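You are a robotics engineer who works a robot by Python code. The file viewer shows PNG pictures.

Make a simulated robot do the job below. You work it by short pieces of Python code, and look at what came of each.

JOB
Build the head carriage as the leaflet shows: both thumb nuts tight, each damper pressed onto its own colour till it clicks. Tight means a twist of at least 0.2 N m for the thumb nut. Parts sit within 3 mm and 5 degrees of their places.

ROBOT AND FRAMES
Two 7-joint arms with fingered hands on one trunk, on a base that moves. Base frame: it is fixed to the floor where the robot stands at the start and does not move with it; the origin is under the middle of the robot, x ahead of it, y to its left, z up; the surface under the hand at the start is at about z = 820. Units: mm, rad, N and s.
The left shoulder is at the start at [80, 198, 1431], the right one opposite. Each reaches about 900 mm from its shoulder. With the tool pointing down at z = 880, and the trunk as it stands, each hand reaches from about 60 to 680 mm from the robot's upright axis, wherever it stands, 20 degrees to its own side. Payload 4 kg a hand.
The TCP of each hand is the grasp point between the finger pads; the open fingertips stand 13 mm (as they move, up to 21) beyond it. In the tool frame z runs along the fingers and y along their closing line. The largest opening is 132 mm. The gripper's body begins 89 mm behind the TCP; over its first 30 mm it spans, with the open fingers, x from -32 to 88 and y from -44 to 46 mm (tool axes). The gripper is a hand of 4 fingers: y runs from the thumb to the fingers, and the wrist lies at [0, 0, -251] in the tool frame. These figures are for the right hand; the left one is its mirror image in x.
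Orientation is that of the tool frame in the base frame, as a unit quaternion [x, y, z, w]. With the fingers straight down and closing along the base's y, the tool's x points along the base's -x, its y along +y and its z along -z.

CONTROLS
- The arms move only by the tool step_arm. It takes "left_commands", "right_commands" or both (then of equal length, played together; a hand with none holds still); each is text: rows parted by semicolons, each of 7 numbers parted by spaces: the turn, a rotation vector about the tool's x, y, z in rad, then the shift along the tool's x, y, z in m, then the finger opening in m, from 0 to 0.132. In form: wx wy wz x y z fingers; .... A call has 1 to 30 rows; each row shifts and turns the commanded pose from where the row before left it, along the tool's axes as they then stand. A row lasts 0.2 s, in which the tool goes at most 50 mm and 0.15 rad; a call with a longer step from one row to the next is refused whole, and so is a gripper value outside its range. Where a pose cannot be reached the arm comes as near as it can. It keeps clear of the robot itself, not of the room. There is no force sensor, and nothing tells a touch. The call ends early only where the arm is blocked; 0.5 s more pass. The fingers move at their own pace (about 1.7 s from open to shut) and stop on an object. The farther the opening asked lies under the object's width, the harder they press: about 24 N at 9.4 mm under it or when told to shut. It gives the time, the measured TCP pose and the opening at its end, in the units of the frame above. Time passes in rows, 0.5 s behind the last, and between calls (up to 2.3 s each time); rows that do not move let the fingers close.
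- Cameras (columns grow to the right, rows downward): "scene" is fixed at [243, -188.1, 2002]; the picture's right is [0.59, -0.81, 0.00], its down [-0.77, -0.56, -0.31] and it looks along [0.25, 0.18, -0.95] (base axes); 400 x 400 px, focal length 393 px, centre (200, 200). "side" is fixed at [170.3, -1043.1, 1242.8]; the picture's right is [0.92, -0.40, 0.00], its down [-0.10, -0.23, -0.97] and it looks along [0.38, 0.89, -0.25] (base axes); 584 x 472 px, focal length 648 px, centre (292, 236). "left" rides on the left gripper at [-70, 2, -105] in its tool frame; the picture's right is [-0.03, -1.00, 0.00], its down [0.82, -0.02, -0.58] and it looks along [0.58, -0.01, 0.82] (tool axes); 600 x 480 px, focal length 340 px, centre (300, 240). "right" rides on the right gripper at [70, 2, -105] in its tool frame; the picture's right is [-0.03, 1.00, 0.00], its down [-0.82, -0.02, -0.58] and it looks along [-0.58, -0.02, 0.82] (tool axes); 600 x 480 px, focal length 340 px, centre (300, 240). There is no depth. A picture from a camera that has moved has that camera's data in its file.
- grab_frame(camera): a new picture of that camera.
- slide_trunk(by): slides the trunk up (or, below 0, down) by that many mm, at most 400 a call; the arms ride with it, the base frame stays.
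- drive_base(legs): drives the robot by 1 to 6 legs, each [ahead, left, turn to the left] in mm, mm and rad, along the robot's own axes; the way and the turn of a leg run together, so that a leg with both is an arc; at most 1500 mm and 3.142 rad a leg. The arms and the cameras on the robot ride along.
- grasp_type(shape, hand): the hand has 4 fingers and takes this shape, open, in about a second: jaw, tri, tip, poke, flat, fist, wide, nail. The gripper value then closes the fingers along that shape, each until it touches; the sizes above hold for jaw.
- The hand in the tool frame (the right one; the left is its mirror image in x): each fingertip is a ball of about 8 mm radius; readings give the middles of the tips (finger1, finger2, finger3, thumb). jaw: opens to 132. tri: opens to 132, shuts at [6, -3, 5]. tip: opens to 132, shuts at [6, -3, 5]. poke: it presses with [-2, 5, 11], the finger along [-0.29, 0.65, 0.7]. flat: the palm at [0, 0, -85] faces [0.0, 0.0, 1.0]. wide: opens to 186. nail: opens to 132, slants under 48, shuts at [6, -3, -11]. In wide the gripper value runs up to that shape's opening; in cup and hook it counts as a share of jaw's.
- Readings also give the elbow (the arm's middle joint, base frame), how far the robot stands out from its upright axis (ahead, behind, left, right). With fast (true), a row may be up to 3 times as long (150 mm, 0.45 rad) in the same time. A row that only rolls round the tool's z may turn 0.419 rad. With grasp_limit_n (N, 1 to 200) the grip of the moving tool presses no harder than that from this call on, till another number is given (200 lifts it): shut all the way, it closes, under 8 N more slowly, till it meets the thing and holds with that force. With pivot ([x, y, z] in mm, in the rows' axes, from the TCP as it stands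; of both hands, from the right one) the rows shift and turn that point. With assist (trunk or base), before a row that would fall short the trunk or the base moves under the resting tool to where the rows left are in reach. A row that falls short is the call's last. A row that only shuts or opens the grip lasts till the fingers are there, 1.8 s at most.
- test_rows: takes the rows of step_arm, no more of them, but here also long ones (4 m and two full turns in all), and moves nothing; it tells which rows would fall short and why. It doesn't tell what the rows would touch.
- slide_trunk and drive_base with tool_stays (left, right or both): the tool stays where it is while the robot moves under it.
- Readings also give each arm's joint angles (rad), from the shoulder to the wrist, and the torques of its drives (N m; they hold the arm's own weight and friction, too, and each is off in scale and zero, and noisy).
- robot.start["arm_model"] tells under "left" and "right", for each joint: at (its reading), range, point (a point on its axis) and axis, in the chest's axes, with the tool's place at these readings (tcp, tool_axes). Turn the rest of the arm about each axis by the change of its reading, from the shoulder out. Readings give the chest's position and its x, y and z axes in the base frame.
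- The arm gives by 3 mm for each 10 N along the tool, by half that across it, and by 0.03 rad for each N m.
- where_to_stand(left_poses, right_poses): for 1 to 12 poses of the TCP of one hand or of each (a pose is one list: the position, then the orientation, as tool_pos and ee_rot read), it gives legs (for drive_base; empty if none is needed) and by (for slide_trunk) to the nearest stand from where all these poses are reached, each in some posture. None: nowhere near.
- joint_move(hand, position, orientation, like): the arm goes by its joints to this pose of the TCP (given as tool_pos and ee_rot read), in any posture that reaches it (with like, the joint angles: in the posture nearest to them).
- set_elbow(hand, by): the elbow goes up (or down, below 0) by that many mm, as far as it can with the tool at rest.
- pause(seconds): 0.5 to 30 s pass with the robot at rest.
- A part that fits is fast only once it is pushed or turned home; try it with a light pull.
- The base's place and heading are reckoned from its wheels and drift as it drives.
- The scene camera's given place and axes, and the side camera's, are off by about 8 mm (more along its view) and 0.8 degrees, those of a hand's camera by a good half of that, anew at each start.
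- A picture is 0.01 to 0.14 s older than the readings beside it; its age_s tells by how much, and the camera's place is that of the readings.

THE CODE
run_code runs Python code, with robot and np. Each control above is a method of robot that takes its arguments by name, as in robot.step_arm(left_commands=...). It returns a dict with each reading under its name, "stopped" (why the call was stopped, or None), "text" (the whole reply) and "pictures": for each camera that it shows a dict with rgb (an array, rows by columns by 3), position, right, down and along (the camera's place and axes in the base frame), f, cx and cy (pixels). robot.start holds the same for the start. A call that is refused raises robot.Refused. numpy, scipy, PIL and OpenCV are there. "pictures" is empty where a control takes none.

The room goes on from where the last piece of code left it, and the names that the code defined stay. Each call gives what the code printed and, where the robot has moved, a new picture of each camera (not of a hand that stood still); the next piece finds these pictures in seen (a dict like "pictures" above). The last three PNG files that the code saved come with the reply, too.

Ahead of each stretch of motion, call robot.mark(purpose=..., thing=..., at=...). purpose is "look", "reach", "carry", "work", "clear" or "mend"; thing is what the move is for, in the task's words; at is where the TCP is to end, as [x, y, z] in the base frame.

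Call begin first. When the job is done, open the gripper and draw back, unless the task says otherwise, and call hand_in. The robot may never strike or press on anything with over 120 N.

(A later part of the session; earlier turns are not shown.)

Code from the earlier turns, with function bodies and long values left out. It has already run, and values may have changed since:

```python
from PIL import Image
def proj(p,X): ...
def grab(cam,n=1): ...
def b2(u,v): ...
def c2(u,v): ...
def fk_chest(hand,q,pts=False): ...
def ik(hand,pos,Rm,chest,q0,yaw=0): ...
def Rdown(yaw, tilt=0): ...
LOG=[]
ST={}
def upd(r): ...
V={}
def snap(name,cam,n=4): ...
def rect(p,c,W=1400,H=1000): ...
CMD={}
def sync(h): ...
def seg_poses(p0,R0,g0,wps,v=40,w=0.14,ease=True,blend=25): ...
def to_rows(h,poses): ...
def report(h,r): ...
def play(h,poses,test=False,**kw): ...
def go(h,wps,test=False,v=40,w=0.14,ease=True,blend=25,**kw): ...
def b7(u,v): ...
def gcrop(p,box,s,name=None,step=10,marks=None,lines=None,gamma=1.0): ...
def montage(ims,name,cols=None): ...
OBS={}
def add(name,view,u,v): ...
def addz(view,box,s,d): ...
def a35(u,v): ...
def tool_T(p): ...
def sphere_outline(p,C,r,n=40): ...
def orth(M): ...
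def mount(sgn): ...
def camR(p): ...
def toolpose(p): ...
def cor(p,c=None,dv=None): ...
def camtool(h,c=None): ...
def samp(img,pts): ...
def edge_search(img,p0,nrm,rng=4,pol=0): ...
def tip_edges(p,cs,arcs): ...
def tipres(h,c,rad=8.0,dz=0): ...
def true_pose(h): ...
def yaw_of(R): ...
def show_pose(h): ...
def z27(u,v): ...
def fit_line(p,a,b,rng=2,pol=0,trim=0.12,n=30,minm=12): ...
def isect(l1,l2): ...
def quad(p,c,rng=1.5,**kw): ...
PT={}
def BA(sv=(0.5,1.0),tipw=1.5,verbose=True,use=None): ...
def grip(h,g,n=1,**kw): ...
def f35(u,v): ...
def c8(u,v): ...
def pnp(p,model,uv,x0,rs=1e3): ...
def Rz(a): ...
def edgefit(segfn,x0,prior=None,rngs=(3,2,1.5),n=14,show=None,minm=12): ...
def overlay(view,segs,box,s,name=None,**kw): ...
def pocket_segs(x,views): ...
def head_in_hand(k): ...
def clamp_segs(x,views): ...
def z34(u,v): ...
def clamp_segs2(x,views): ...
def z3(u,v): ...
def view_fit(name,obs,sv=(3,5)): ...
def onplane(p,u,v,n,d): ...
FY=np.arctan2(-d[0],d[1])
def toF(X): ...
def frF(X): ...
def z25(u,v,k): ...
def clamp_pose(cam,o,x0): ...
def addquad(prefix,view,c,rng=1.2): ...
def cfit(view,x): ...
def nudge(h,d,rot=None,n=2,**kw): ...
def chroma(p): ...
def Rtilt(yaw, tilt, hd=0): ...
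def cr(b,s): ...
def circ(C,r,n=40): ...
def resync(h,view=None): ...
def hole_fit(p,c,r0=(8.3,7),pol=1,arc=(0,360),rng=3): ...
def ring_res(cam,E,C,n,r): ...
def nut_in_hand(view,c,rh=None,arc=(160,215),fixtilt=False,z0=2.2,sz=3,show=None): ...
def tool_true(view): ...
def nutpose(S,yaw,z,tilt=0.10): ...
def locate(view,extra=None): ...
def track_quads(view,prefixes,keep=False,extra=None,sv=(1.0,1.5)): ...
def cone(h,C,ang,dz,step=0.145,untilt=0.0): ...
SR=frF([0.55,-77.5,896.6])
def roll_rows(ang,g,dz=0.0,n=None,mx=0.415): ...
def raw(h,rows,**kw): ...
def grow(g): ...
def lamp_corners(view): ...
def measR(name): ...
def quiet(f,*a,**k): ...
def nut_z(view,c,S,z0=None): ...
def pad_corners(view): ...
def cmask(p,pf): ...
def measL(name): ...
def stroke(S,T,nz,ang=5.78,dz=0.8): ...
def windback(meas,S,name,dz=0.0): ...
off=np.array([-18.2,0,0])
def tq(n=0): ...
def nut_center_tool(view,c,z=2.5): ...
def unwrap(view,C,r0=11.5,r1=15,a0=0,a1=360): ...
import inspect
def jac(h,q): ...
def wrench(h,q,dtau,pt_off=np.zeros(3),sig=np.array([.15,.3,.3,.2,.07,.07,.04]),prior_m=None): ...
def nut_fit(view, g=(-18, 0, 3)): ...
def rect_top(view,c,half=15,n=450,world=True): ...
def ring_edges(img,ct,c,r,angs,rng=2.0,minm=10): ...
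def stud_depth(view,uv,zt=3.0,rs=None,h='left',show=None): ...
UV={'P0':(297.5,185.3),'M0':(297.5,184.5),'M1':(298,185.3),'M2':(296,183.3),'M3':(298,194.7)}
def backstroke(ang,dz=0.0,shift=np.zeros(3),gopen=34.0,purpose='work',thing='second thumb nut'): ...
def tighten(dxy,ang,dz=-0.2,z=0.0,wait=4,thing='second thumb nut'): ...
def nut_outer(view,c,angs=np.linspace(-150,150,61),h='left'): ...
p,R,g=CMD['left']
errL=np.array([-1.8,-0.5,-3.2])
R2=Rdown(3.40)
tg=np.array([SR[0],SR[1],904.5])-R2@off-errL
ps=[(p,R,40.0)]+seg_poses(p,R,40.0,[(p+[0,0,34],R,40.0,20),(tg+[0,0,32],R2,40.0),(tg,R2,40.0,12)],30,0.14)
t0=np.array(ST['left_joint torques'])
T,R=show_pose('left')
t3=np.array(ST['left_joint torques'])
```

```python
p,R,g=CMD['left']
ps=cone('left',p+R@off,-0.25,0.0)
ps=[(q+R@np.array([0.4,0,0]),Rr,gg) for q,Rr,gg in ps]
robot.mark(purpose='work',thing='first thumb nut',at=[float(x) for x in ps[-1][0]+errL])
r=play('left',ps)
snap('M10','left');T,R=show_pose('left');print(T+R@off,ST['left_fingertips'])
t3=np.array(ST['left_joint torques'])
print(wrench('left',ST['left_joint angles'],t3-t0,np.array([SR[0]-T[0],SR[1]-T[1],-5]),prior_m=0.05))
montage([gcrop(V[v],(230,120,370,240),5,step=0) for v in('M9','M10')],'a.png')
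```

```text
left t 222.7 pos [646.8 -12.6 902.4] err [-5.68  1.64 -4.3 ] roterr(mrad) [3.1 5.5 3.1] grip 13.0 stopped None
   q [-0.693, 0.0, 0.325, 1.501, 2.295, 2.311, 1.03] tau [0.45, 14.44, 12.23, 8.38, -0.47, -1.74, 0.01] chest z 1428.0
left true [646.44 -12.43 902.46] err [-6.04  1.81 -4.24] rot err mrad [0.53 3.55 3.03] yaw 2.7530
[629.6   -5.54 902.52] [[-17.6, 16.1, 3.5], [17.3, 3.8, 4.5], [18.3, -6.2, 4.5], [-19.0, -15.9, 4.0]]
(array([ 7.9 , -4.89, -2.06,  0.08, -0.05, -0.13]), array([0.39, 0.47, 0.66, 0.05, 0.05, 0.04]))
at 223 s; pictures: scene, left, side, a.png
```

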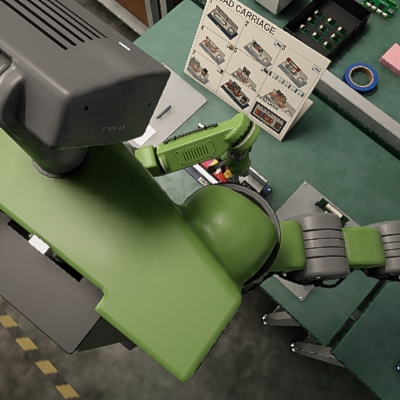

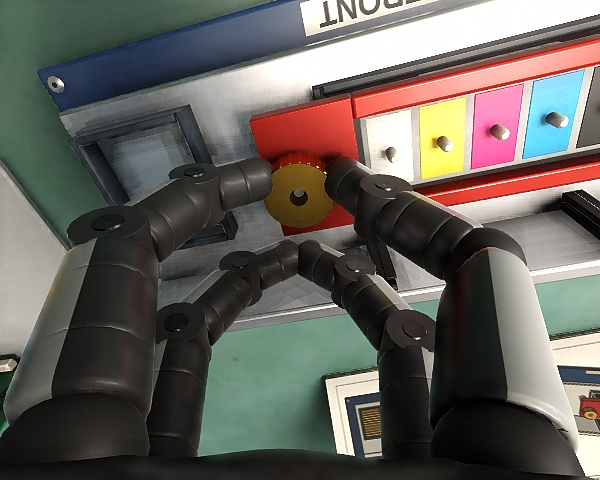

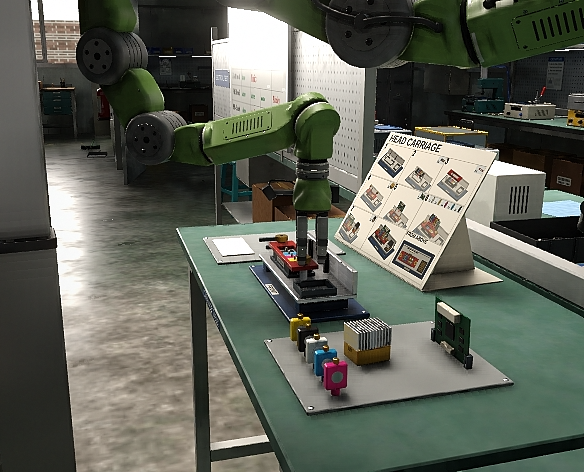

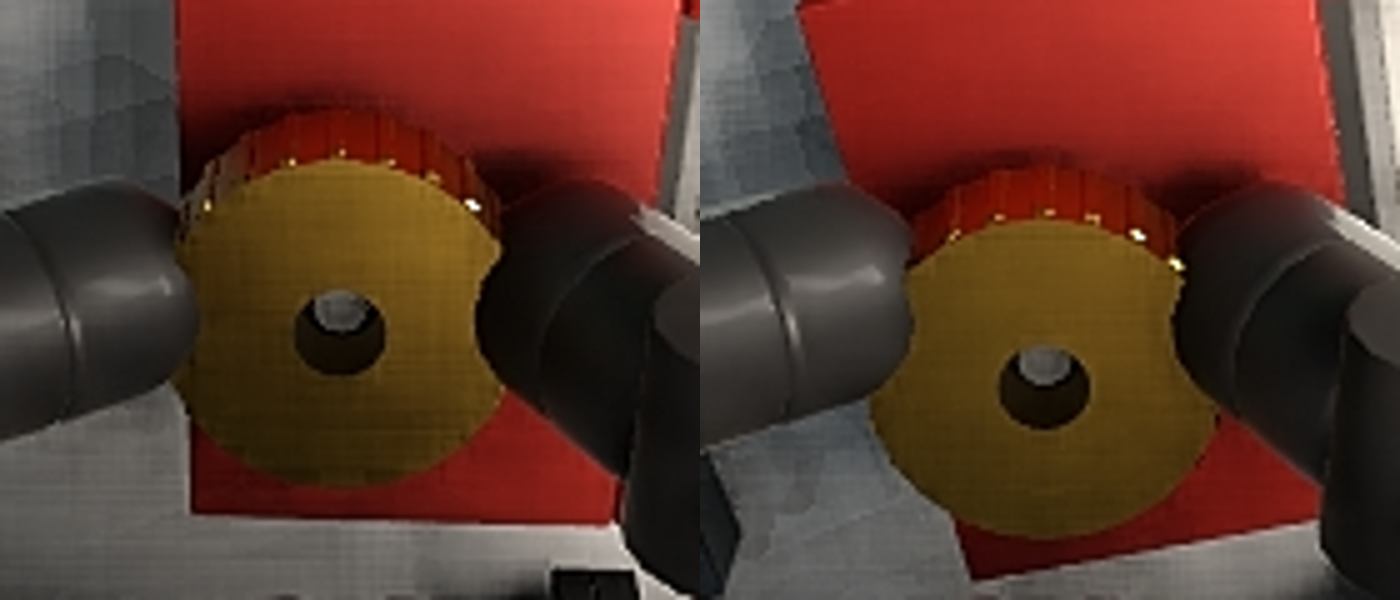

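```python
r=backstroke(0.55,dz=-0.2,thing='first thumb nut')
snap('M11','left');T,R=show_pose('left');print(T+R@off,ST['left_fingertips'],ST['left_joint torques'])
for k in('M7','M9','M11'): print(k,nut_outer(k,[-18,0.3,2.5],np.r_[np.linspace(-55,55,23)] if k!='M11' else np.linspace(-100,100,41)))
gcrop(V['M11'],(200,100,400,260),5,'a.png',marks=proj(camtool('left'),np.array([[-18.2,0,3.0]])))
```

```text
left t 225.3 pos [652.8  -4.8 903.2] err [-0.83 -0.38 -3.3 ] roterr(mrad) [ 1.8  2.2 -0.3] grip 34.5 stopped None
   q [-0.668, 0.01, 0.284, 1.546, 2.285, 2.328, 1.539] tau [0.03, 10.64, 9.53, 6.4, -0.01, 0.1, 0.05] chest z 1427.2
left true [653.15  -4.03 902.6 ] err [-0.48  0.39 -3.9 ] rot err mrad [ 0.76  0.15 -2.93] yaw -2.9861
[635.17  -6.85 902.6 ] [[-17.9, 25.5, 5.1], [18.4, 25.0, 4.8], [18.4, -24.3, 4.5], [-18.7, -24.9, 4.8]] [0.03, 10.64, 9.53, 6.4, -0.01, 0.1, 0.05]
M7 [-17.09   0.6    4.05]
M9 [-18.27   0.19   0.9 ]
M11 [-18.05  -0.35   2.89]
at 225 s; pictures: scene, left, side, a.png
```

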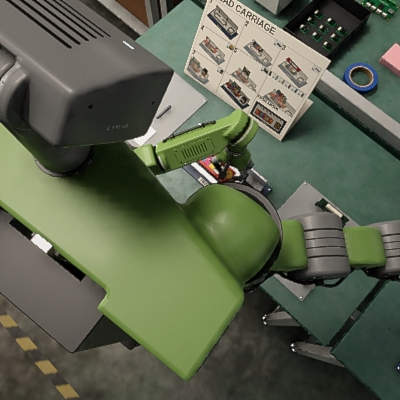

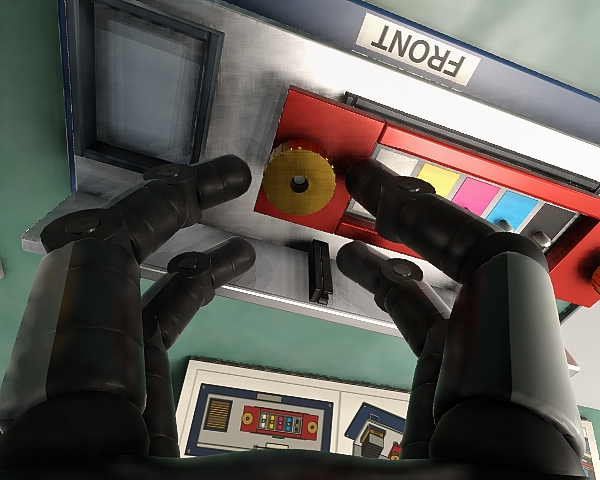

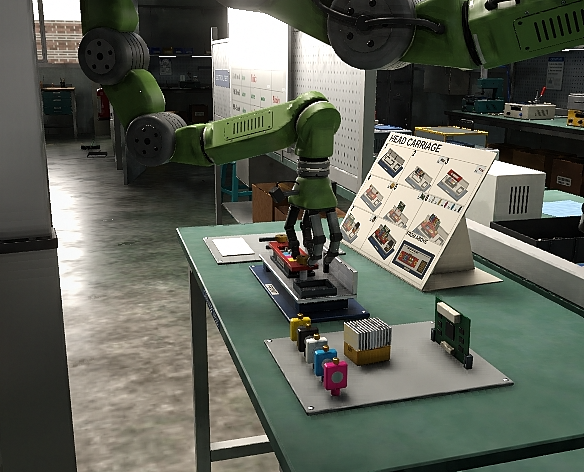

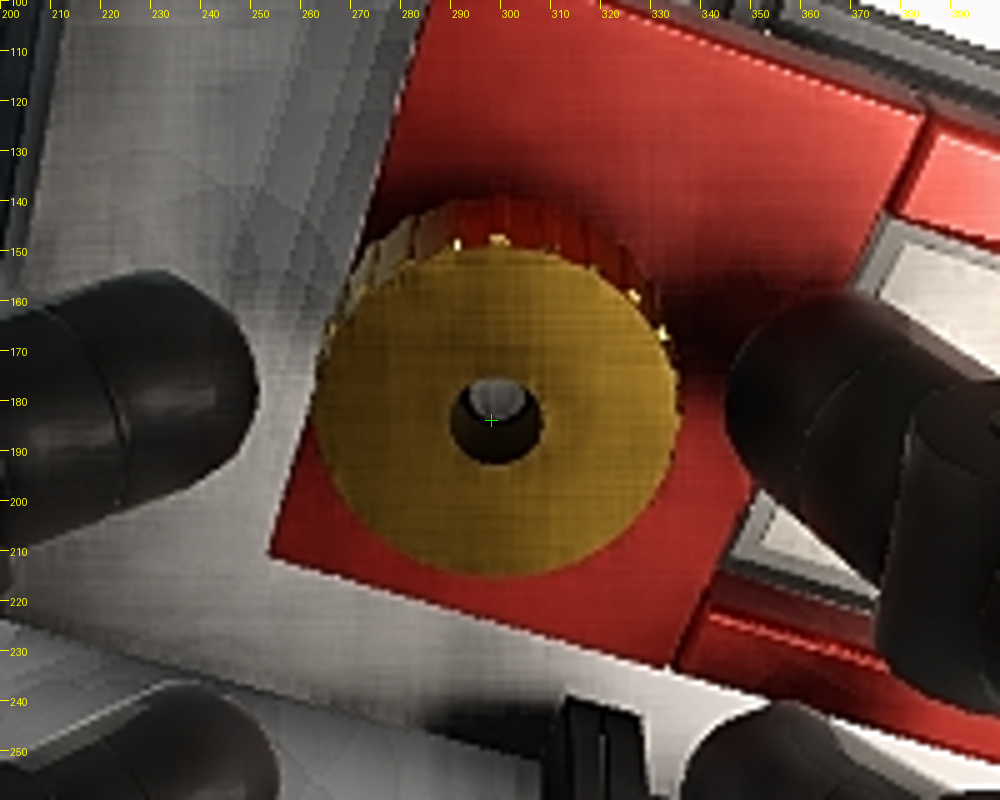

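```python
t0=np.array(ST['left_joint torques'])
r=tighten((0.8,-0.5),0.21,dz=0,z=-0.5,wait=6,thing='first thumb nut')
snap('M12','left');T,R=show_pose('left');print(T+R@off,ST['left_fingertips'])
t3=np.array(ST['left_joint torques'])
print(wrench('left',ST['left_joint angles'],t3-t0,np.array([SR[0]-T[0],SR[1]-T[1],-5]),prior_m=0.05))
montage([gcrop(V[v],(230,120,370,240),5,step=0) for v in('M11','M12')],'a.png')
```

```text
left t 228.6 pos [653.6  -8.8 902.4] err [-0.95 -1.19 -3.6 ] roterr(mrad) [-0.1 -2.   1.6] grip 13.1 stopped None
   q [-0.675, 0.007, 0.298, 1.529, 2.293, 2.309, 1.353] tau [-0.62, 11.01, 10.26, 7.72, 0.47, 0.04, -0.09] chest z 1427.2
left true [653.44  -7.98 901.42] err [-1.11 -0.37 -4.58] rot err mrad [-0.02 -3.14  3.16] yaw 3.0932
[635.26  -7.1  901.36] [[-18.5, 16.8, 4.4], [18.8, 3.3, 4.1], [17.7, -4.3, 4.1], [-19.9, -16.7, 5.2]]
(array([-0.1 , -1.69,  1.61, -0.03, -0.02, -0.19]), array([0.39, 0.46, 0.66, 0.05, 0.05, 0.04]))
at 229 s; pictures: scene, left, side, a.png
```

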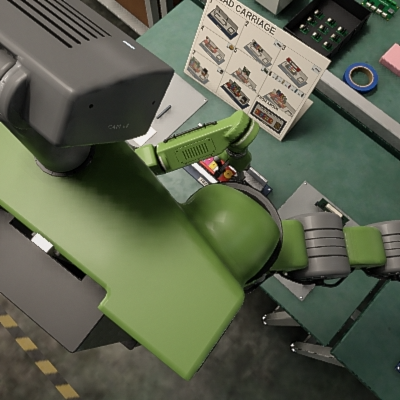

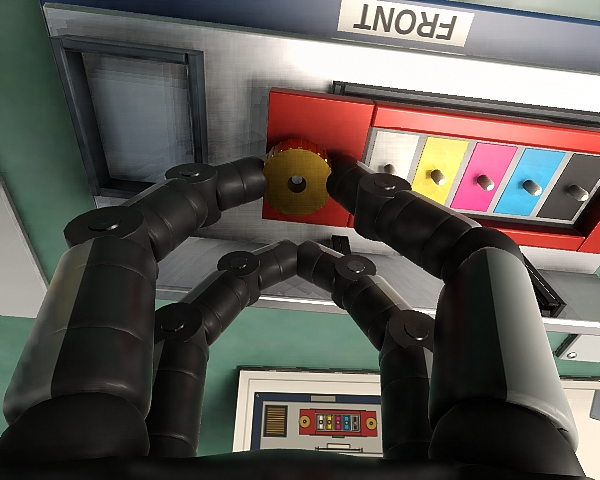

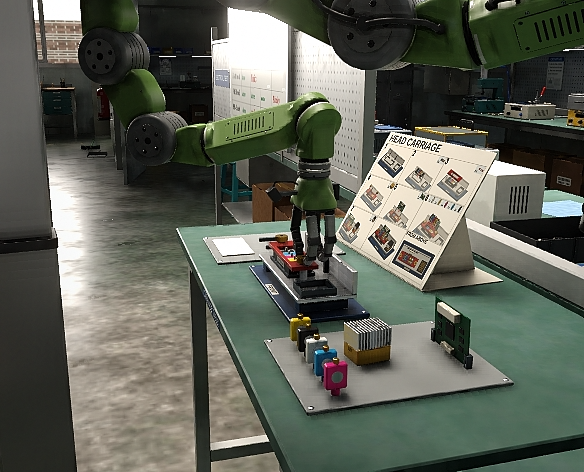

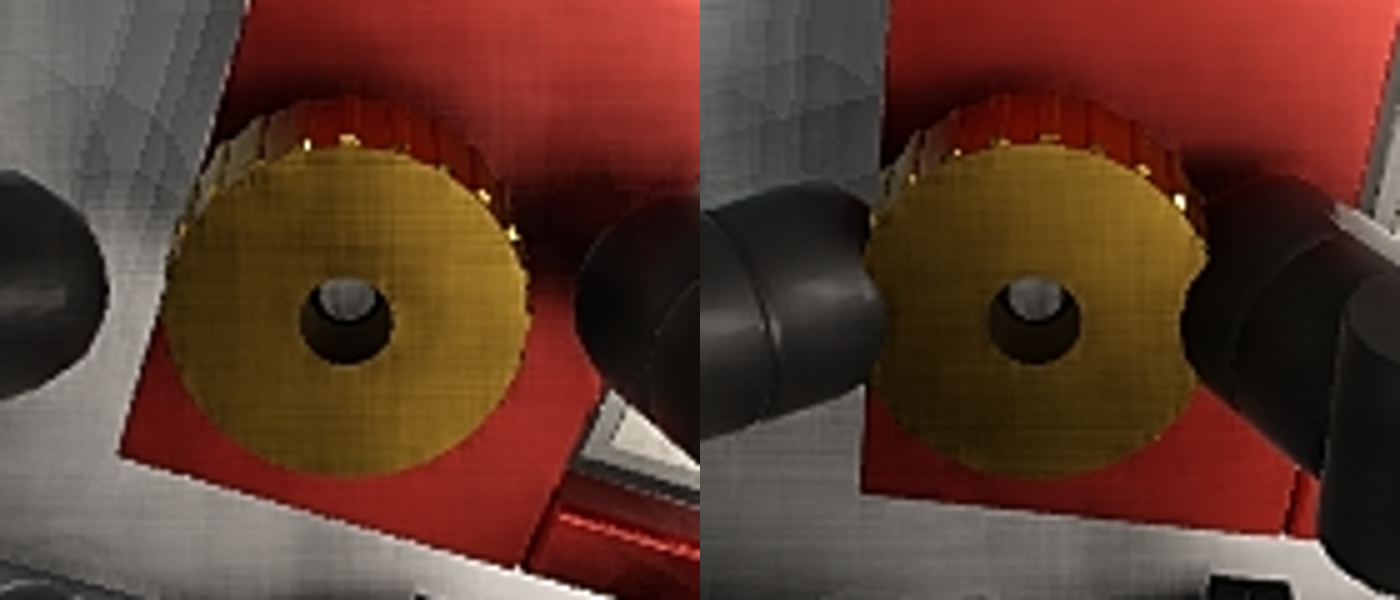

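```python
TT=[]
for i in range(4):
    r=upd(robot.pause(seconds=0.5));TT.append(r['left_joint torques']);print(r['clock'],r['left_joint torques'],r['left_joint angles'][-1],r['left_fingertips'],r['left_gripper_width'])
print(np.mean(TT,0))
fr=[(L['clock'],L['left_joint torques'][-1],L['left_joint angles'][-1],L['left_gripper_width']) for L in LOG if 'left_joint torques' in L]
print([ (a,b,round(c,1),d) for a,b,c,d in fr])
```

```text
229.1 [-0.91, 11.11, 10.32, 7.39, 0.53, 0.13, -0.11] 1.353 [[-18.5, 16.8, 4.4], [18.8, 3.3, 4.1], [17.7, -4.3, 4.1], [-19.9, -16.7, 5.2]] 13.1
229.6 [-0.79, 11.03, 10.2, 7.48, 0.52, 0.18, -0.08] 1.353 [[-18.5, 16.8, 4.4], [18.8, 3.3, 4.1], [17.7, -4.3, 4.1], [-19.9, -16.7, 5.2]] 13.1
230.1 [-0.89, 11.02, 10.4, 7.4, 0.51, 0.16, -0.1] 1.353 [[-18.5, 16.8, 4.4], [18.8, 3.3, 4.1], [17.7, -4.3, 4.1], [-19.9, -16.7, 5.2]] 13.1
230.6 [-0.98, 10.96, 10.0, 7.4, 0.49, 0.16, -0.07] 1.353 [[-18.5, 16.8, 4.4], [18.8, 3.3, 4.1], [17.7, -4.3, 4.1], [-19.9, -16.7, 5.2]] 13.1
[-0.89 11.03 10.23  7.42  0.51  0.16 -0.09]
[(0.0, 0.08, -2.3, 132.0), (2.8, 0.12, -2.3, 132.0), (5.3, 0.08, -2.9, 132.0), (6.5, 0.13, -2.8, 132.0), (7.3, 0.02, -2.7, 132.0), (9.3, 0.11, -2.7, 121.7), (10.6, 0.11, -2.7, 120.7), (13.1, 0.13, -2.0, 120.7), (14.6, 0.05, -1.9, 120.3), (16.0, 0.06, -1.9, 120.5), (18.6, 0.01, -2.1, 130.9), (21.7, 0.12, -1.2, 59.9), (23.5, -0.01, -1.1, 63.6), (25.3, 0.06, -1.1, 47.1), (26.5, 0.05, -1.1, 42.6), (29.3, 0.08, -1.1, 61.9), (31.1, 0.13, -1.1, 46.2), (34.1, 0.07, -0.5, 45.8), (35.0, 0.12, -0.5, 45.8), (36.1, 0.1, -0.4, 45.8), (37.3, 0.07, -0.4, 45.8), (39.5, 0.05, -0.5, 55.0), (42.8, 0.05, 1.1, 130.8), (43.7, 0.06, 1.1, 131.5), (46.8, 0.05, 2.0, 37.5), (49.6, 0.09, 2.1, 0.0), (50.7, 0.03, 2.1, 0.0), (53.8, 0.11, 2.6, 0.0), (54.9, 0.11, 2.5, 0.0),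 (56.1, 0.11, 2.6, 0.0), (61.1, 0.0, -0.2, 0.0), (65.5, 0.06, -2.9, 0.0), (66.2, 0.06, -2.9, 0.0), (70.5, 0.11, 2.7, 19.7), (74.8, 0.02, -2.9, 0.0), (78.8, 0.05, 2.8, 19.6), (83.7, 0.06, -2.8, 0.0), (87.8, 0.07, 2.8, 18.6), (92.1, 0.08, -2.9, 0.0), (96.2, 0.09, 2.8, 18.9), (100.2, 0.03, -2.8, 0.1), (104.3, 0.09, 2.8, 19.7), (108.6, -0.02, -2.9, 0.0), (112.7, 0.16, 2.8, 17.5), (116.6, -0.03, -2.9, 0.0), (120.7, 0.25, 2.8, 17.8), (122.2, 0.1, 2.7, 22.0), (125.6, 0.09, 2.4, 22.1), (128.2, 0.11, 2.7, 0.2), (129.3, 0.06, 2.6, 0.2), (132.0, 0.05, 2.7, 0.2), (132.9, 0.1, 2.8, 0.2), (134.5, 0.05, 2.8, 0.2), (138.0, 0.04, -2.8, 0.2), (138.6, 0.05, -2.8, 0.2), (142.7, 0.07, 2.8, 18.7), (146.9, 0.03, -2.8, 0.1), (150.9, 0.1, 2.8, 19.1), (155.2, -0.01, -2.8, 0.0), (159.6, 0.06, 2.8, 17.6), (163.6, -0.02, -2.8, 0.1), (167.8, 0.02, 2.8, 17.6), (172.3, 0.02, -2.8, 0.0), (176.5, 0.04, 2.8, 17.2), (179.1, 0.05, 2.8, 15.8), (181.6, 0.01, 1.5, 13.7), (184.0, 0.01, 0.4, 13.5), (189.3, 0.12, 2.8, 34.6), (194.9, -0.04, 0.4, 14.2), (200.8, 0.1, 2.8, 33.6), (206.7, -0.32, 0.4, 0.1), (211.2, 0.08, 1.5, 35.5), (214.3, -0.35, 1.3, 12.9), (218.4, 0.1, 1.6, 41.1), (221.7, -0.18, 1.3, 12.9), (222.7, 0.01, 1.0, 13.0), (225.3, 0.05, 1.5, 34.5), (228.6, -0.09, 1.4, 13.1), (229.1, -0.11, 1.4, 13.1), (229.6, -0.08, 1.4, 13.1), (230.1, -0.1, 1.4, 13.1), (230.6, -0.07, 1.4, 13.1)]
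at 231 s; pictures: scene, side
```

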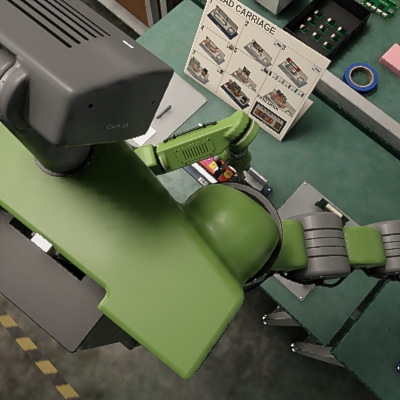

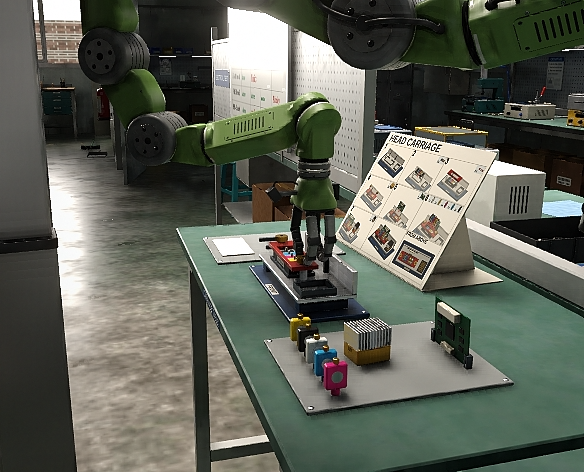

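```python
tfree=np.array([0.3,10.45,9.4,6.85,0.06,0.02,0.045])
def twist(ang,dx=0.0,n=4,S=SR):
    p,R,g=CMD['left'];Cn=p+R@off;w=np.array([1.5]*(n-2)+[1,0.5]);s=np.cumsum(w)/w.sum();ps=[]
    for t in s:
        Rt=Rz(-ang*t)@R;ps.append((Cn-Rt@(off-np.array([dx*t,0,0])),Rt,g))
    r=play('left',ps);T,R=show_pose('left');print(ST['left_fingertips'])
    t3=np.array(ST['left_joint torques'])
    print(wrench('left',ST['left_joint angles'],t3-tfree,np.array([S[0]-T[0],S[1]-T[1],-5]),prior_m=0.05))
twist(0.07,0.3)
snap('M13','left')
montage([gcrop(V[v],(230,120,370,240),5,step=0) for v in('M12','M13')],'a.png')
```

```text
left t 231.9 pos [653.5  -9.6 902.2] err [-1.23 -0.68 -3.8 ] roterr(mrad) [ 4.  -0.2 11.5] grip 13.1 stopped None
   q [-0.677, 0.009, 0.304, 1.517, 2.292, 2.313, 1.288] tau [-0.23, 10.89, 10.03, 7.61, -0.13, -0.32, -0.16] chest z 1427.2
left true [653.92  -9.12 903.46] err [-0.82 -0.21 -2.54] rot err mrad [1.72 0.46 8.28] yaw 3.0283
[[-18.5, 16.8, 4.4], [18.8, 3.3, 4.1], [17.7, -4.3, 4.1], [-19.1, -15.8, 5.1]]
(array([ 0.79, -0.28,  1.  ,  0.05, -0.05, -0.23]), array([0.38, 0.46, 0.66, 0.05, 0.05, 0.04]))
at 232 s; pictures: scene, left, side, a.png
```

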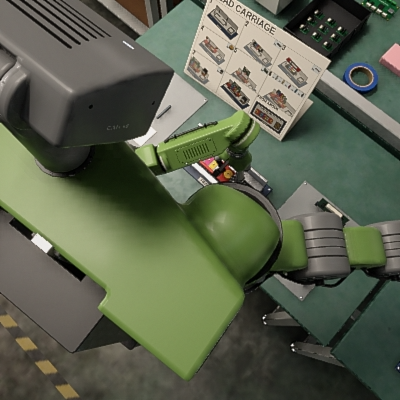

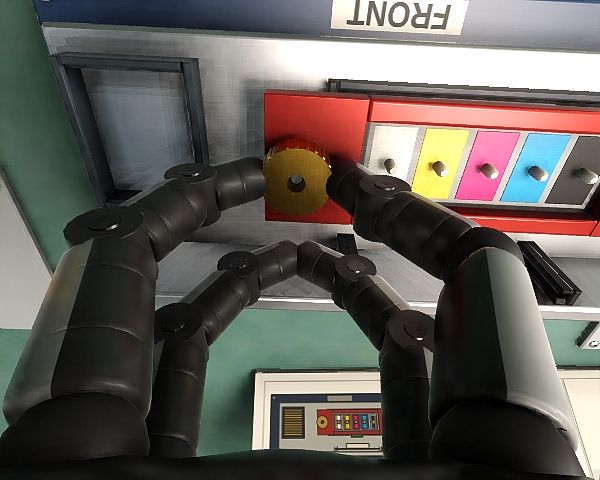

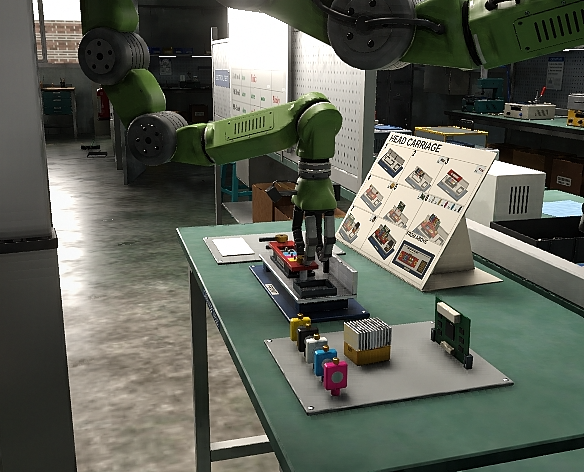

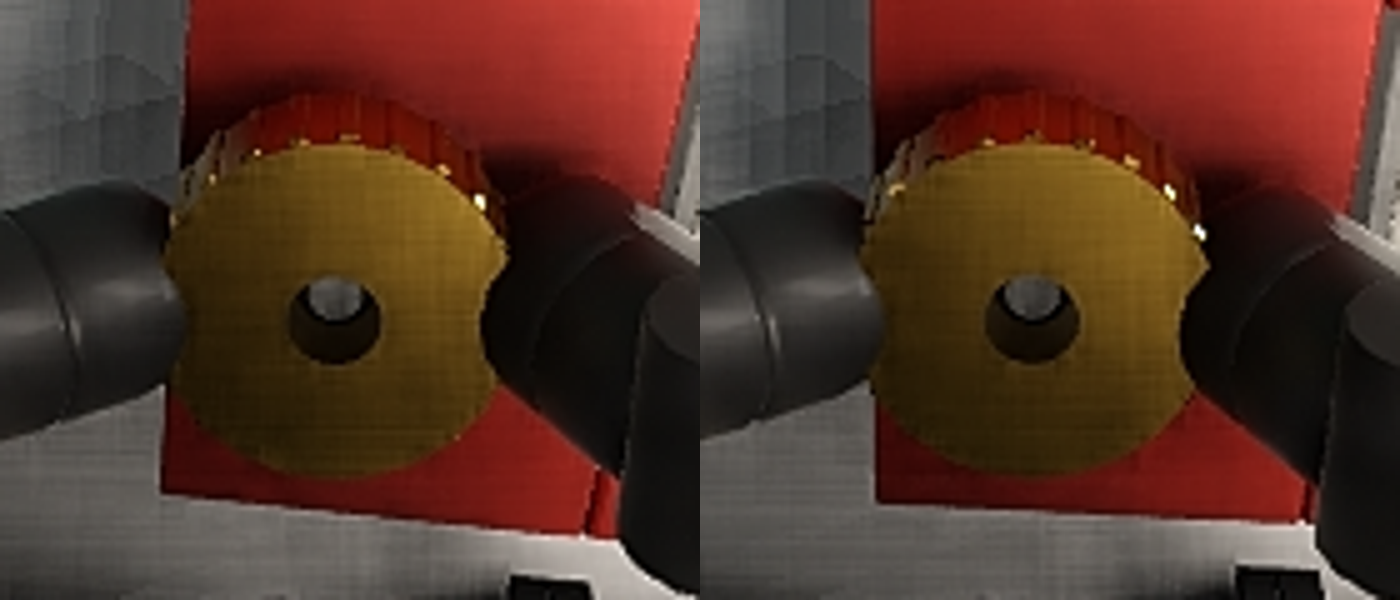

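```python
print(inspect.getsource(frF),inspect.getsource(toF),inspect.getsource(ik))
yawP=np.pi/2+FY
RP=Rtilt(yawP,0.30,hd=FY-np.pi/2);print(RP.round(2))
camP=frF(np.array([5,262,1045.]));TP=camP-RP@np.array([-70,2,-105.]);print(TP,toF(TP))
p,R,g=CMD['left']
ps=[(p,R,40.0)]+seg_poses(p,R,40.0,[(p+[0,0,45],R,44.0,22),(TP-errL,RP,132.0)],36,0.145)
play('left',ps,test=True)
for q in ps: print(toF(q[0]).round(1),round(yaw_of(q[1]),2),round(q[2]))
```

```text
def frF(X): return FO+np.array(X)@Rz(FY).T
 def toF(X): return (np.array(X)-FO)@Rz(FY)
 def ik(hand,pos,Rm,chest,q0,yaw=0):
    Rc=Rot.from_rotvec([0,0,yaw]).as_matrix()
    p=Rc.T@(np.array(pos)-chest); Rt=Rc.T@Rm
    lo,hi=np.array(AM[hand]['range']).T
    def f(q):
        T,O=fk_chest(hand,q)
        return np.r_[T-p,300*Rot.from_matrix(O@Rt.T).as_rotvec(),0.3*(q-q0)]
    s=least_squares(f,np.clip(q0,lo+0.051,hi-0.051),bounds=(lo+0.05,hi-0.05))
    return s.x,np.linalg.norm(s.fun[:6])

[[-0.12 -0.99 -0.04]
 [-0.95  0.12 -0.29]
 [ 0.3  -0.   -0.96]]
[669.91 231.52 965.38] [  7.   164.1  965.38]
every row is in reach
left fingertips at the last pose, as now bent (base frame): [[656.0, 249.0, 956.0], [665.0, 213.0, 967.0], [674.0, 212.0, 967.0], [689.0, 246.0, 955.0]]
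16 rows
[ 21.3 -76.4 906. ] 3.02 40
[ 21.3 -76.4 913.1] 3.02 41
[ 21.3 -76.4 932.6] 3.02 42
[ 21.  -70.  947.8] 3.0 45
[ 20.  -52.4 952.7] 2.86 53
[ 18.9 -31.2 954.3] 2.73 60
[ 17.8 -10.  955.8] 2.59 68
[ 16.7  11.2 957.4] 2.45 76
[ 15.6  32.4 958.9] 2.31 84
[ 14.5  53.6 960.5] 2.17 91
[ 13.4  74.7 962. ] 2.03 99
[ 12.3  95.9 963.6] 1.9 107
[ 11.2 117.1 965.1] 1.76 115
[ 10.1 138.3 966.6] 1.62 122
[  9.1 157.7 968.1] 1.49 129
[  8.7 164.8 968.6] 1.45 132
at 232 s; pictures: scene, side
```

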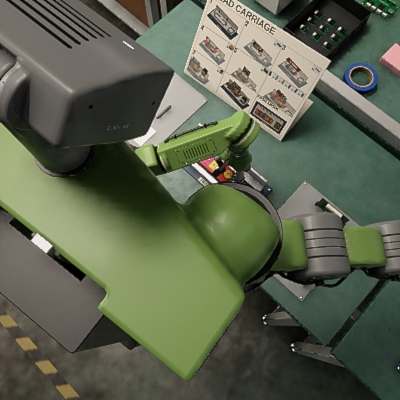

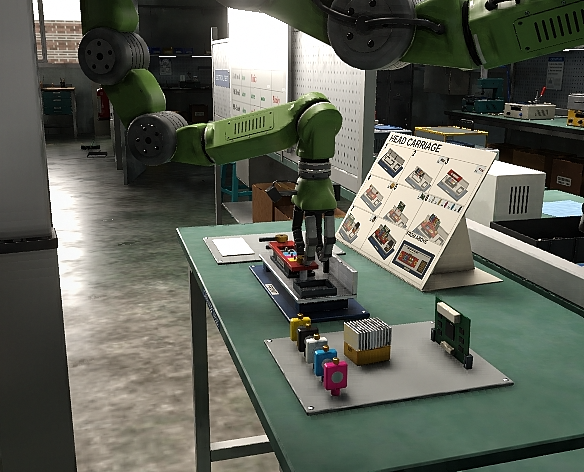

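```python
robot.mark(purpose='clear',thing='first thumb nut',at=[float(x) for x in TP])
r=play('left',ps)
snap('K0','left');show_pose('left');snap('SD_b','side')
Image.fromarray(V['K0']['rgb']).resize((1200,960),Image.BICUBIC).save('a.png')
gcrop(V['SD_b'],(270,280,500,410),6,'b.png')
```

```text
left t 236.6 pos [670.2 231.  963.5] err [-1.51 -1.02 -5.08] roterr(mrad) [-4.   7.  -3.2] grip 123.0 stopped None
   q [0.208, -0.424, 0.892, 1.433, 2.372, 2.627, -1.3] tau [-0.59, 7.15, 10.07, 7.02, 0.19, 0.15, 0.1] chest z 1427.5
left true [669.77 231.09 964.59] err [-1.94 -0.92 -3.99] rot err mrad [-5.51  3.28 -4.41] yaw 1.4440
at 237 s; pictures: scene, left, side, a.png, b.png
```

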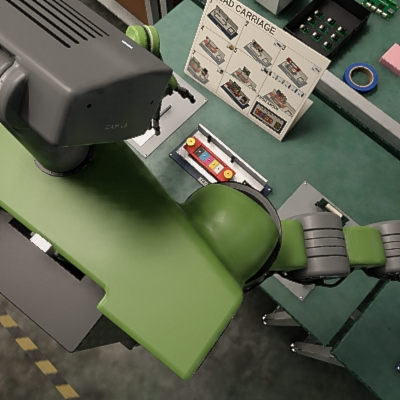

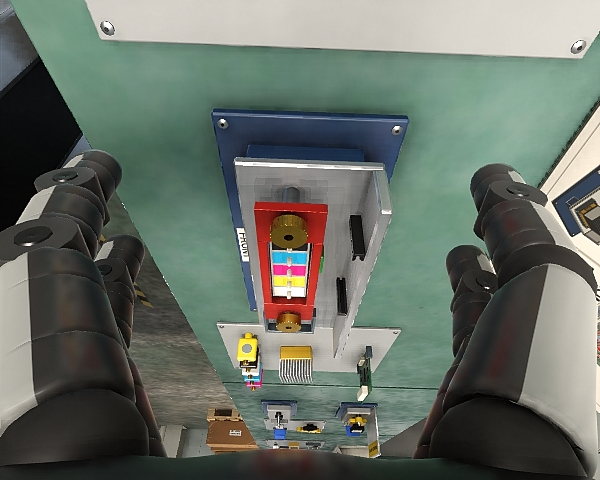

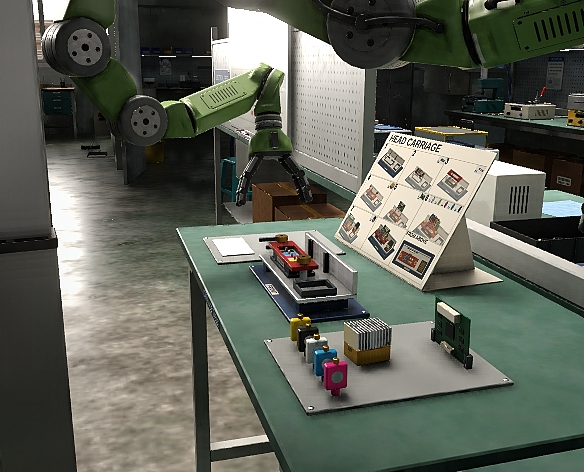

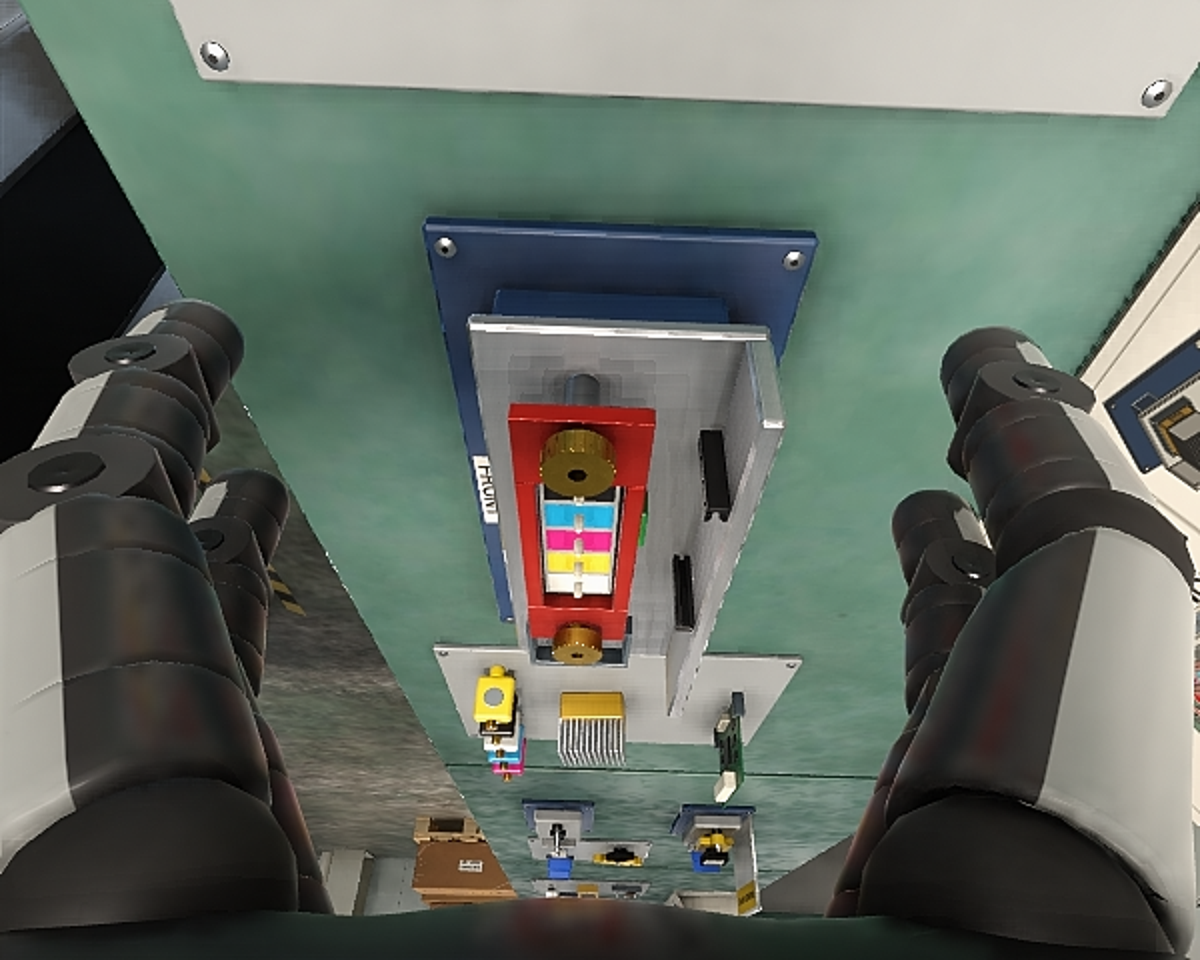

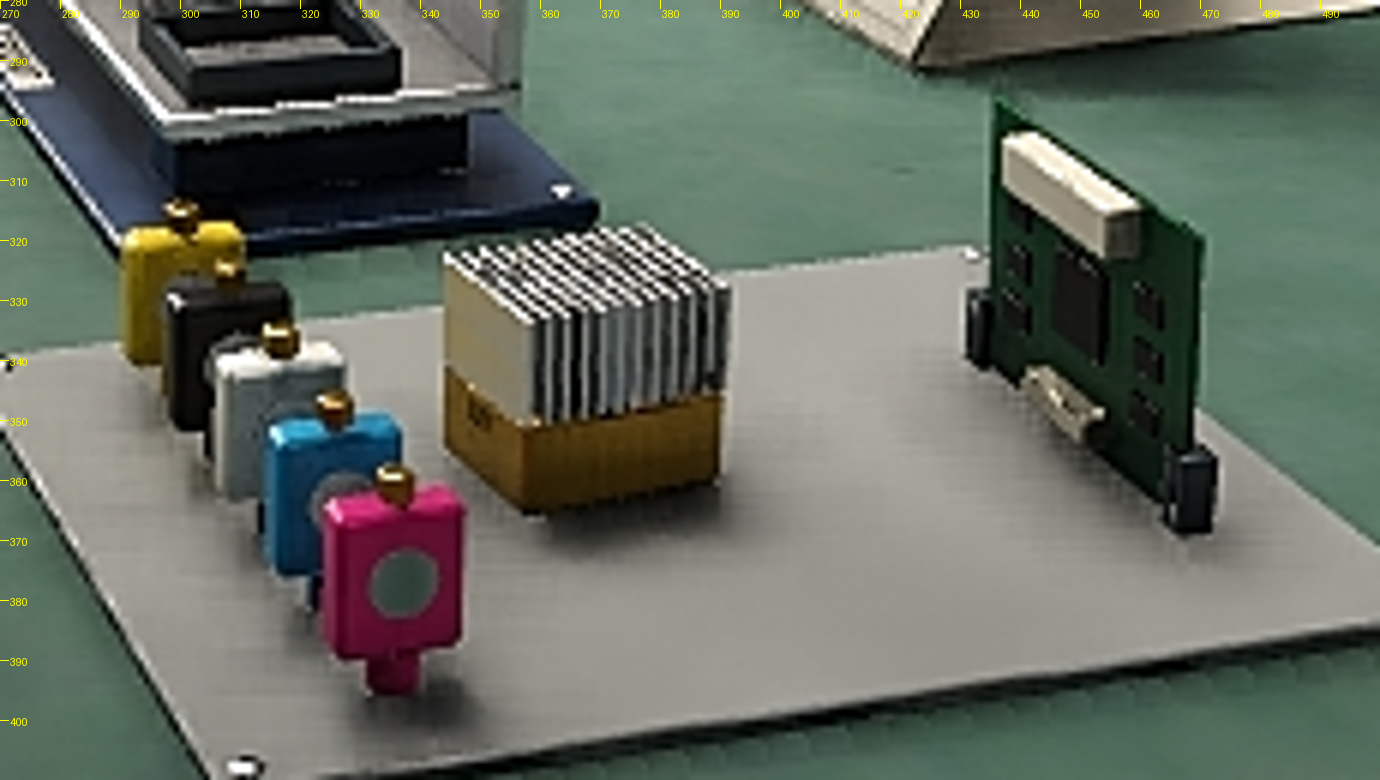

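```python
print(len(OBS),list(PT.keys()))
keys=[k for k in V if V[k].get('hand')=='left']
for k in keys:
    c=cor(V[k]);G=frF(np.array([[53,52,896.],[53,-52,896.]]));uv=proj(c,G);d=np.linalg.norm(G-c['position'],axis=1)
    print(k,'dv' in V[k],toF(c['position']).round(0),uv.round(0).tolist(),d.round(0))
```

```text
66 ['cl_holeR', 'cl_FR', 'cl_FRi', 'padBR', 'padFR', 'trL_screwFR', 'trL_FR', 'h_magBR', 'h_magFR', 'h_lblBR', 'h_tabBR', 'h_yelBR', 'h_topBR', 'padBL', 'trL_screwFL', 'h2_lblBL', 'h2_lblBR', 'h2_lblFR', 'h2_lblFL', 'h2_magBL', 'h2_magBR', 'h2_magFR', 'h2_magFL', 'trR_screwFL', 'trR_screwFR', 'trR_screwBR', 'trR_screwBL', 'fx_screwFL', 'fx_screwBR', 'pk_BLb', 'pk_gapL', 'pk_gapR', 'studL', 'studR', 'shL', 'shR', 'h3_lblBL', 'cl_FLi', 'cl_BR', 'nut1', 'fx_screwBL', 'h3_lblBR', 'h3_lblFR', 'nut2', 'h3_cyBL', 'h3_cyBR', 'h3_cyFR', 'h3_cyFL', 'h3_mgBL', 'h3_mgBR', 'h3_mgFR', 'h3_mgFL', 'h3_yeBL', 'h3_yeBR', 'h3_yeFR', 'h3_yeFL', 'fx_screwFR', 'trL_screwBL', 'trL_screwBR', 'lp_BL', 'lp_FL', 'cl2_FL']
L0 True [  62.   80. 1095.] [[358.0, 31.0], [552.0, 67.0]] [201. 239.]
L1 True [  46.  283. 1079.] [[823.0, 16.0], [1044.0, 30.0]] [295. 382.]
L2 True [  2. 284. 991.] [[1703.0, -235.0], [2196.0, -167.0]] [255. 352.]
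L3 True [-15. 258. 981.] [[2395.0, -694.0], [3268.0, -596.0]] [233. 328.]
L4 False [-13. 259. 956.] [[5050.0, -1569.0], [6527.0, -1266.0]] [226. 324.]
L5 True [ -10.  242. 1008.] [[1439.0, -391.0], [2000.0, -349.0]] [229. 321.]
L6 True [  68.    0. 1039.] [[161.0, 47.0], [442.0, 58.0]] [153. 153.]
L7 False [  75.   -2. 1000.] [[113.0, 88.0], [477.0, 99.0]] [119. 117.]
L8 False [ 72.  -0. 986.] [[92.0, 91.0], [506.0, 103.0]] [106. 106.]
L9 True [  76.    3. 1058.] [[188.0, 62.0], [430.0, 70.0]] [171. 173.]
L10 True [  -6.  353. 1024.] [[349.0, 439.0], [341.0, 488.0]] [333. 429.]
L11 True [  7. 353. 954.] [[359.0, 555.0], [347.0, 590.0]] [310. 411.]
L12 False [ 15. 352. 952.] [[353.0, 565.0], [342.0, 599.0]] [307. 409.]
L13 False [ 13. 351. 974.] [[348.0, 521.0], [339.0, 561.0]] [311. 412.]
L14 True [ 54. 353. 959.] [[296.0, 560.0], [294.0, 595.0]] [308. 410.]
L15 True [ 41. 354. 952.] [[303.0, 571.0], [298.0, 603.0]] [307. 410.]
L16 True [  -1.   72. 1024.] [[459.0, 77.0], [400.0, 296.0]] [141. 186.]
L17 True [   1.   71. 1016.] [[462.0, 81.0], [399.0, 307.0]] [133. 180.]
L18 True [   1.   72. 1008.] [[470.0, 88.0], [402.0, 320.0]] [125. 175.]
L19 True [  3.  71. 996.] [[486.0, 93.0], [407.0, 340.0]] [113. 166.]
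L20 True [   2.   71. 1035.] [[440.0, 69.0], [390.0, 281.0]] [149. 193.]
L21 True [  47.  103. 1046.] [[58.0, -445.0], [-564.0, -568.0]] [158. 216.]
L22 True [ 99. 181. 993.] [[3661.0, -13838.0], [98.0, 1763.0]] [168. 257.]
L23 False [101. 184. 951.] [[-128.0, 1716.0], [171.0, 1075.0]] [150. 247.]
L24 False [102. 183. 970.] [[-580.0, 3375.0], [137.0, 1297.0]] [158. 251.]
L25 False [102. 183. 970.] [[-580.0, 3375.0], [137.0, 1297.0]] [158. 251.]
L26 True [ -12. -150. 1024.] [[246.0, 384.0], [199.0, 264.0]] [248. 174.]
L27 True [   2. -151. 1018.] [[246.0, 397.0], [194.0, 277.0]] [242. 165.]
L28 True [   1. -151. 1014.] [[245.0, 403.0], [192.0, 283.0]] [240. 163.]
L29 True [  -7.   -5. 1012.] [[544.0, -388.0], [438.0, 147.0]] [142. 139.]
L30 True [  31. -142. 1014.] [[118.0, 363.0], [156.0, 220.0]] [228. 150.]
L31 True [  31. -142. 1015.] [[119.0, 360.0], [157.0, 218.0]] [228. 151.]
L32 True [  -8. -148. 1017.] [[232.0, 393.0], [188.0, 267.0]] [242. 166.]
L33 False [  32. -142. 1012.] [[103.0, 357.0], [149.0, 215.0]] [227. 149.]
NR0 True [  -1. -149. 1012.] [[215.0, 398.0], [180.0, 269.0]] [239. 161.]
NR1 True [  -1. -149. 1013.] [[215.0, 397.0], [181.0, 268.0]] [239. 161.]
NR2 True [  -0. -150. 1012.] [[216.0, 398.0], [182.0, 270.0]] [239. 161.]
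NR3 True [  -2. -150. 1012.] [[215.0, 399.0], [181.0, 272.0]] [239. 161.]
NR4 True [  -1. -151. 1011.] [[223.0, 400.0], [188.0, 273.0]] [239. 161.]
NR5 True [  -2. -150. 1011.] [[221.0, 401.0], [185.0, 273.0]] [239. 161.]
L34 False [  -2. -149. 1037.] [[223.0, 365.0], [194.0, 238.0]] [252. 180.]
L35 False [123. 276. 976.] [[-1153.0, 1932.0], [-450.0, 1205.0]] [248. 345.]
L36 False [139. 282. 950.] [[-1824.0, 1661.0], [-825.0, 1102.0]] [252. 349.]
L37 False [138. 282. 970.] [[-3759.0, 3219.0], [-1092.0, 1376.0]] [256. 353.]
L38 True [  30.   12. 1025.] [[199.0, 92.0], [337.0, -420.0]] [137. 146.]
L39 True [  26.   11. 1021.] [[187.0, 96.0], [315.0, -444.0]] [135. 143.]
L40 True [  28.   12. 1015.] [[186.0, 99.0], [326.0, -489.0]] [128. 138.]
L41 False [  58.   36. 1014.] [[271.0, 53.0], [679.0, -268.0]] [119. 147.]
L42 False [  58.   37. 1015.] [[272.0, 52.0], [673.0, -266.0]] [120. 148.]
NL0 True [  31.   14. 1015.] [[190.0, 91.0], [371.0, -487.0]] [127. 137.]
NL1 True [  33.   13. 1014.] [[192.0, 94.0], [379.0, -483.0]] [126. 136.]
NL2 True [  32.   13. 1013.] [[190.0, 96.0], [375.0, -489.0]] [125. 135.]
NL3 True [  31.   13. 1012.] [[187.0, 92.0], [372.0, -504.0]] [125. 135.]
NL4 True [  33.   13. 1012.] [[192.0, 96.0], [381.0, -493.0]] [124. 135.]
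P0 False [  23.   28. 1015.] [[178.0, 29.0], [382.0, -750.0]] [125. 146.]
P1 False [ -40.   43. 1012.] [[162.0, 223.0], [-160.0, 13.0]] [149. 177.]
M0 False [ -40.   43. 1012.] [[162.0, 223.0], [-160.0, 13.0]] [149. 177.]
M1 False [ -47.  102. 1012.] [[298.0, 293.0], [127.0, 351.0]] [161. 217.]
M2 True [  22.   29. 1011.] [[173.0, 26.0], [388.0, -811.0]] [121. 144.]
M3 False [ -49.  105. 1012.] [[297.0, 299.0], [128.0, 356.0]] [163. 220.]
M4 True [  22.   29. 1010.] [[169.0, 26.0], [384.0, -819.0]] [121. 144.]
M5 False [ -60.  102. 1012.] [[309.0, 314.0], [140.0, 365.0]] [169. 223.]
M6 False [ -42.   42. 1011.] [[160.0, 229.0], [-163.0, 21.0]] [150. 177.]
M7 False [ -47.   55. 1012.] [[187.0, 250.0], [-106.0, 138.0]] [153. 187.]
M8 False [ -48.  -98. 1014.] [[480.0, 346.0], [305.0, 288.0]] [216. 163.]
M9 False [ -54.  -78. 1013.] [[578.0, 289.0], [354.0, 285.0]] [205. 161.]
M10 False [ -56.  -62. 1012.] [[636.0, 240.0], [380.0, 282.0]] [195. 159.]
M11 False [ -50.  -92. 1011.] [[506.0, 338.0], [316.0, 292.0]] [211. 160.]
M12 False [ -52.  -81. 1010.] [[558.0, 307.0], [341.0, 289.0]] [205. 158.]
M13 False [ -52.  -78. 1012.] [[572.0, 291.0], [348.0, 283.0]] [203. 159.]
K0 False [   8.  265. 1047.] [[357.0, 254.0], [341.0, 313.0]] [265. 354.]
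at 237 s; pictures: none, as the robot has not moved
```

```python
def cropat(k,X,h=30,s=8,gamma=0.5,step=10,**kw):
    u,v=proj(cor(V[k]),X);u=int(u);v=int(v);return gcrop(V[k],(u-h,v-h,u+h,v+h),s,step=step,gamma=gamma,**kw)
GLp=frF(np.array([53,52,896.]));GRp=frF(np.array([53,-52,896.]))
montage([cropat(k,X,32,8) for X in(GLp,GRp) for k in('L9','L7','L8')],'a.png',3)
montage([cropat(k,X,32,8) for k,X in(('L16',GLp),('L19',GLp),('L41',GLp),('L29',GRp),('L40',GLp),('M8',GRp))],'b.png',3)
Image.fromarray(V['L9']['rgb']).resize((1200,960),Image.BICUBIC).save('c.png')
```

```text
at 237 s; pictures: a.png, b.png, c.png
```

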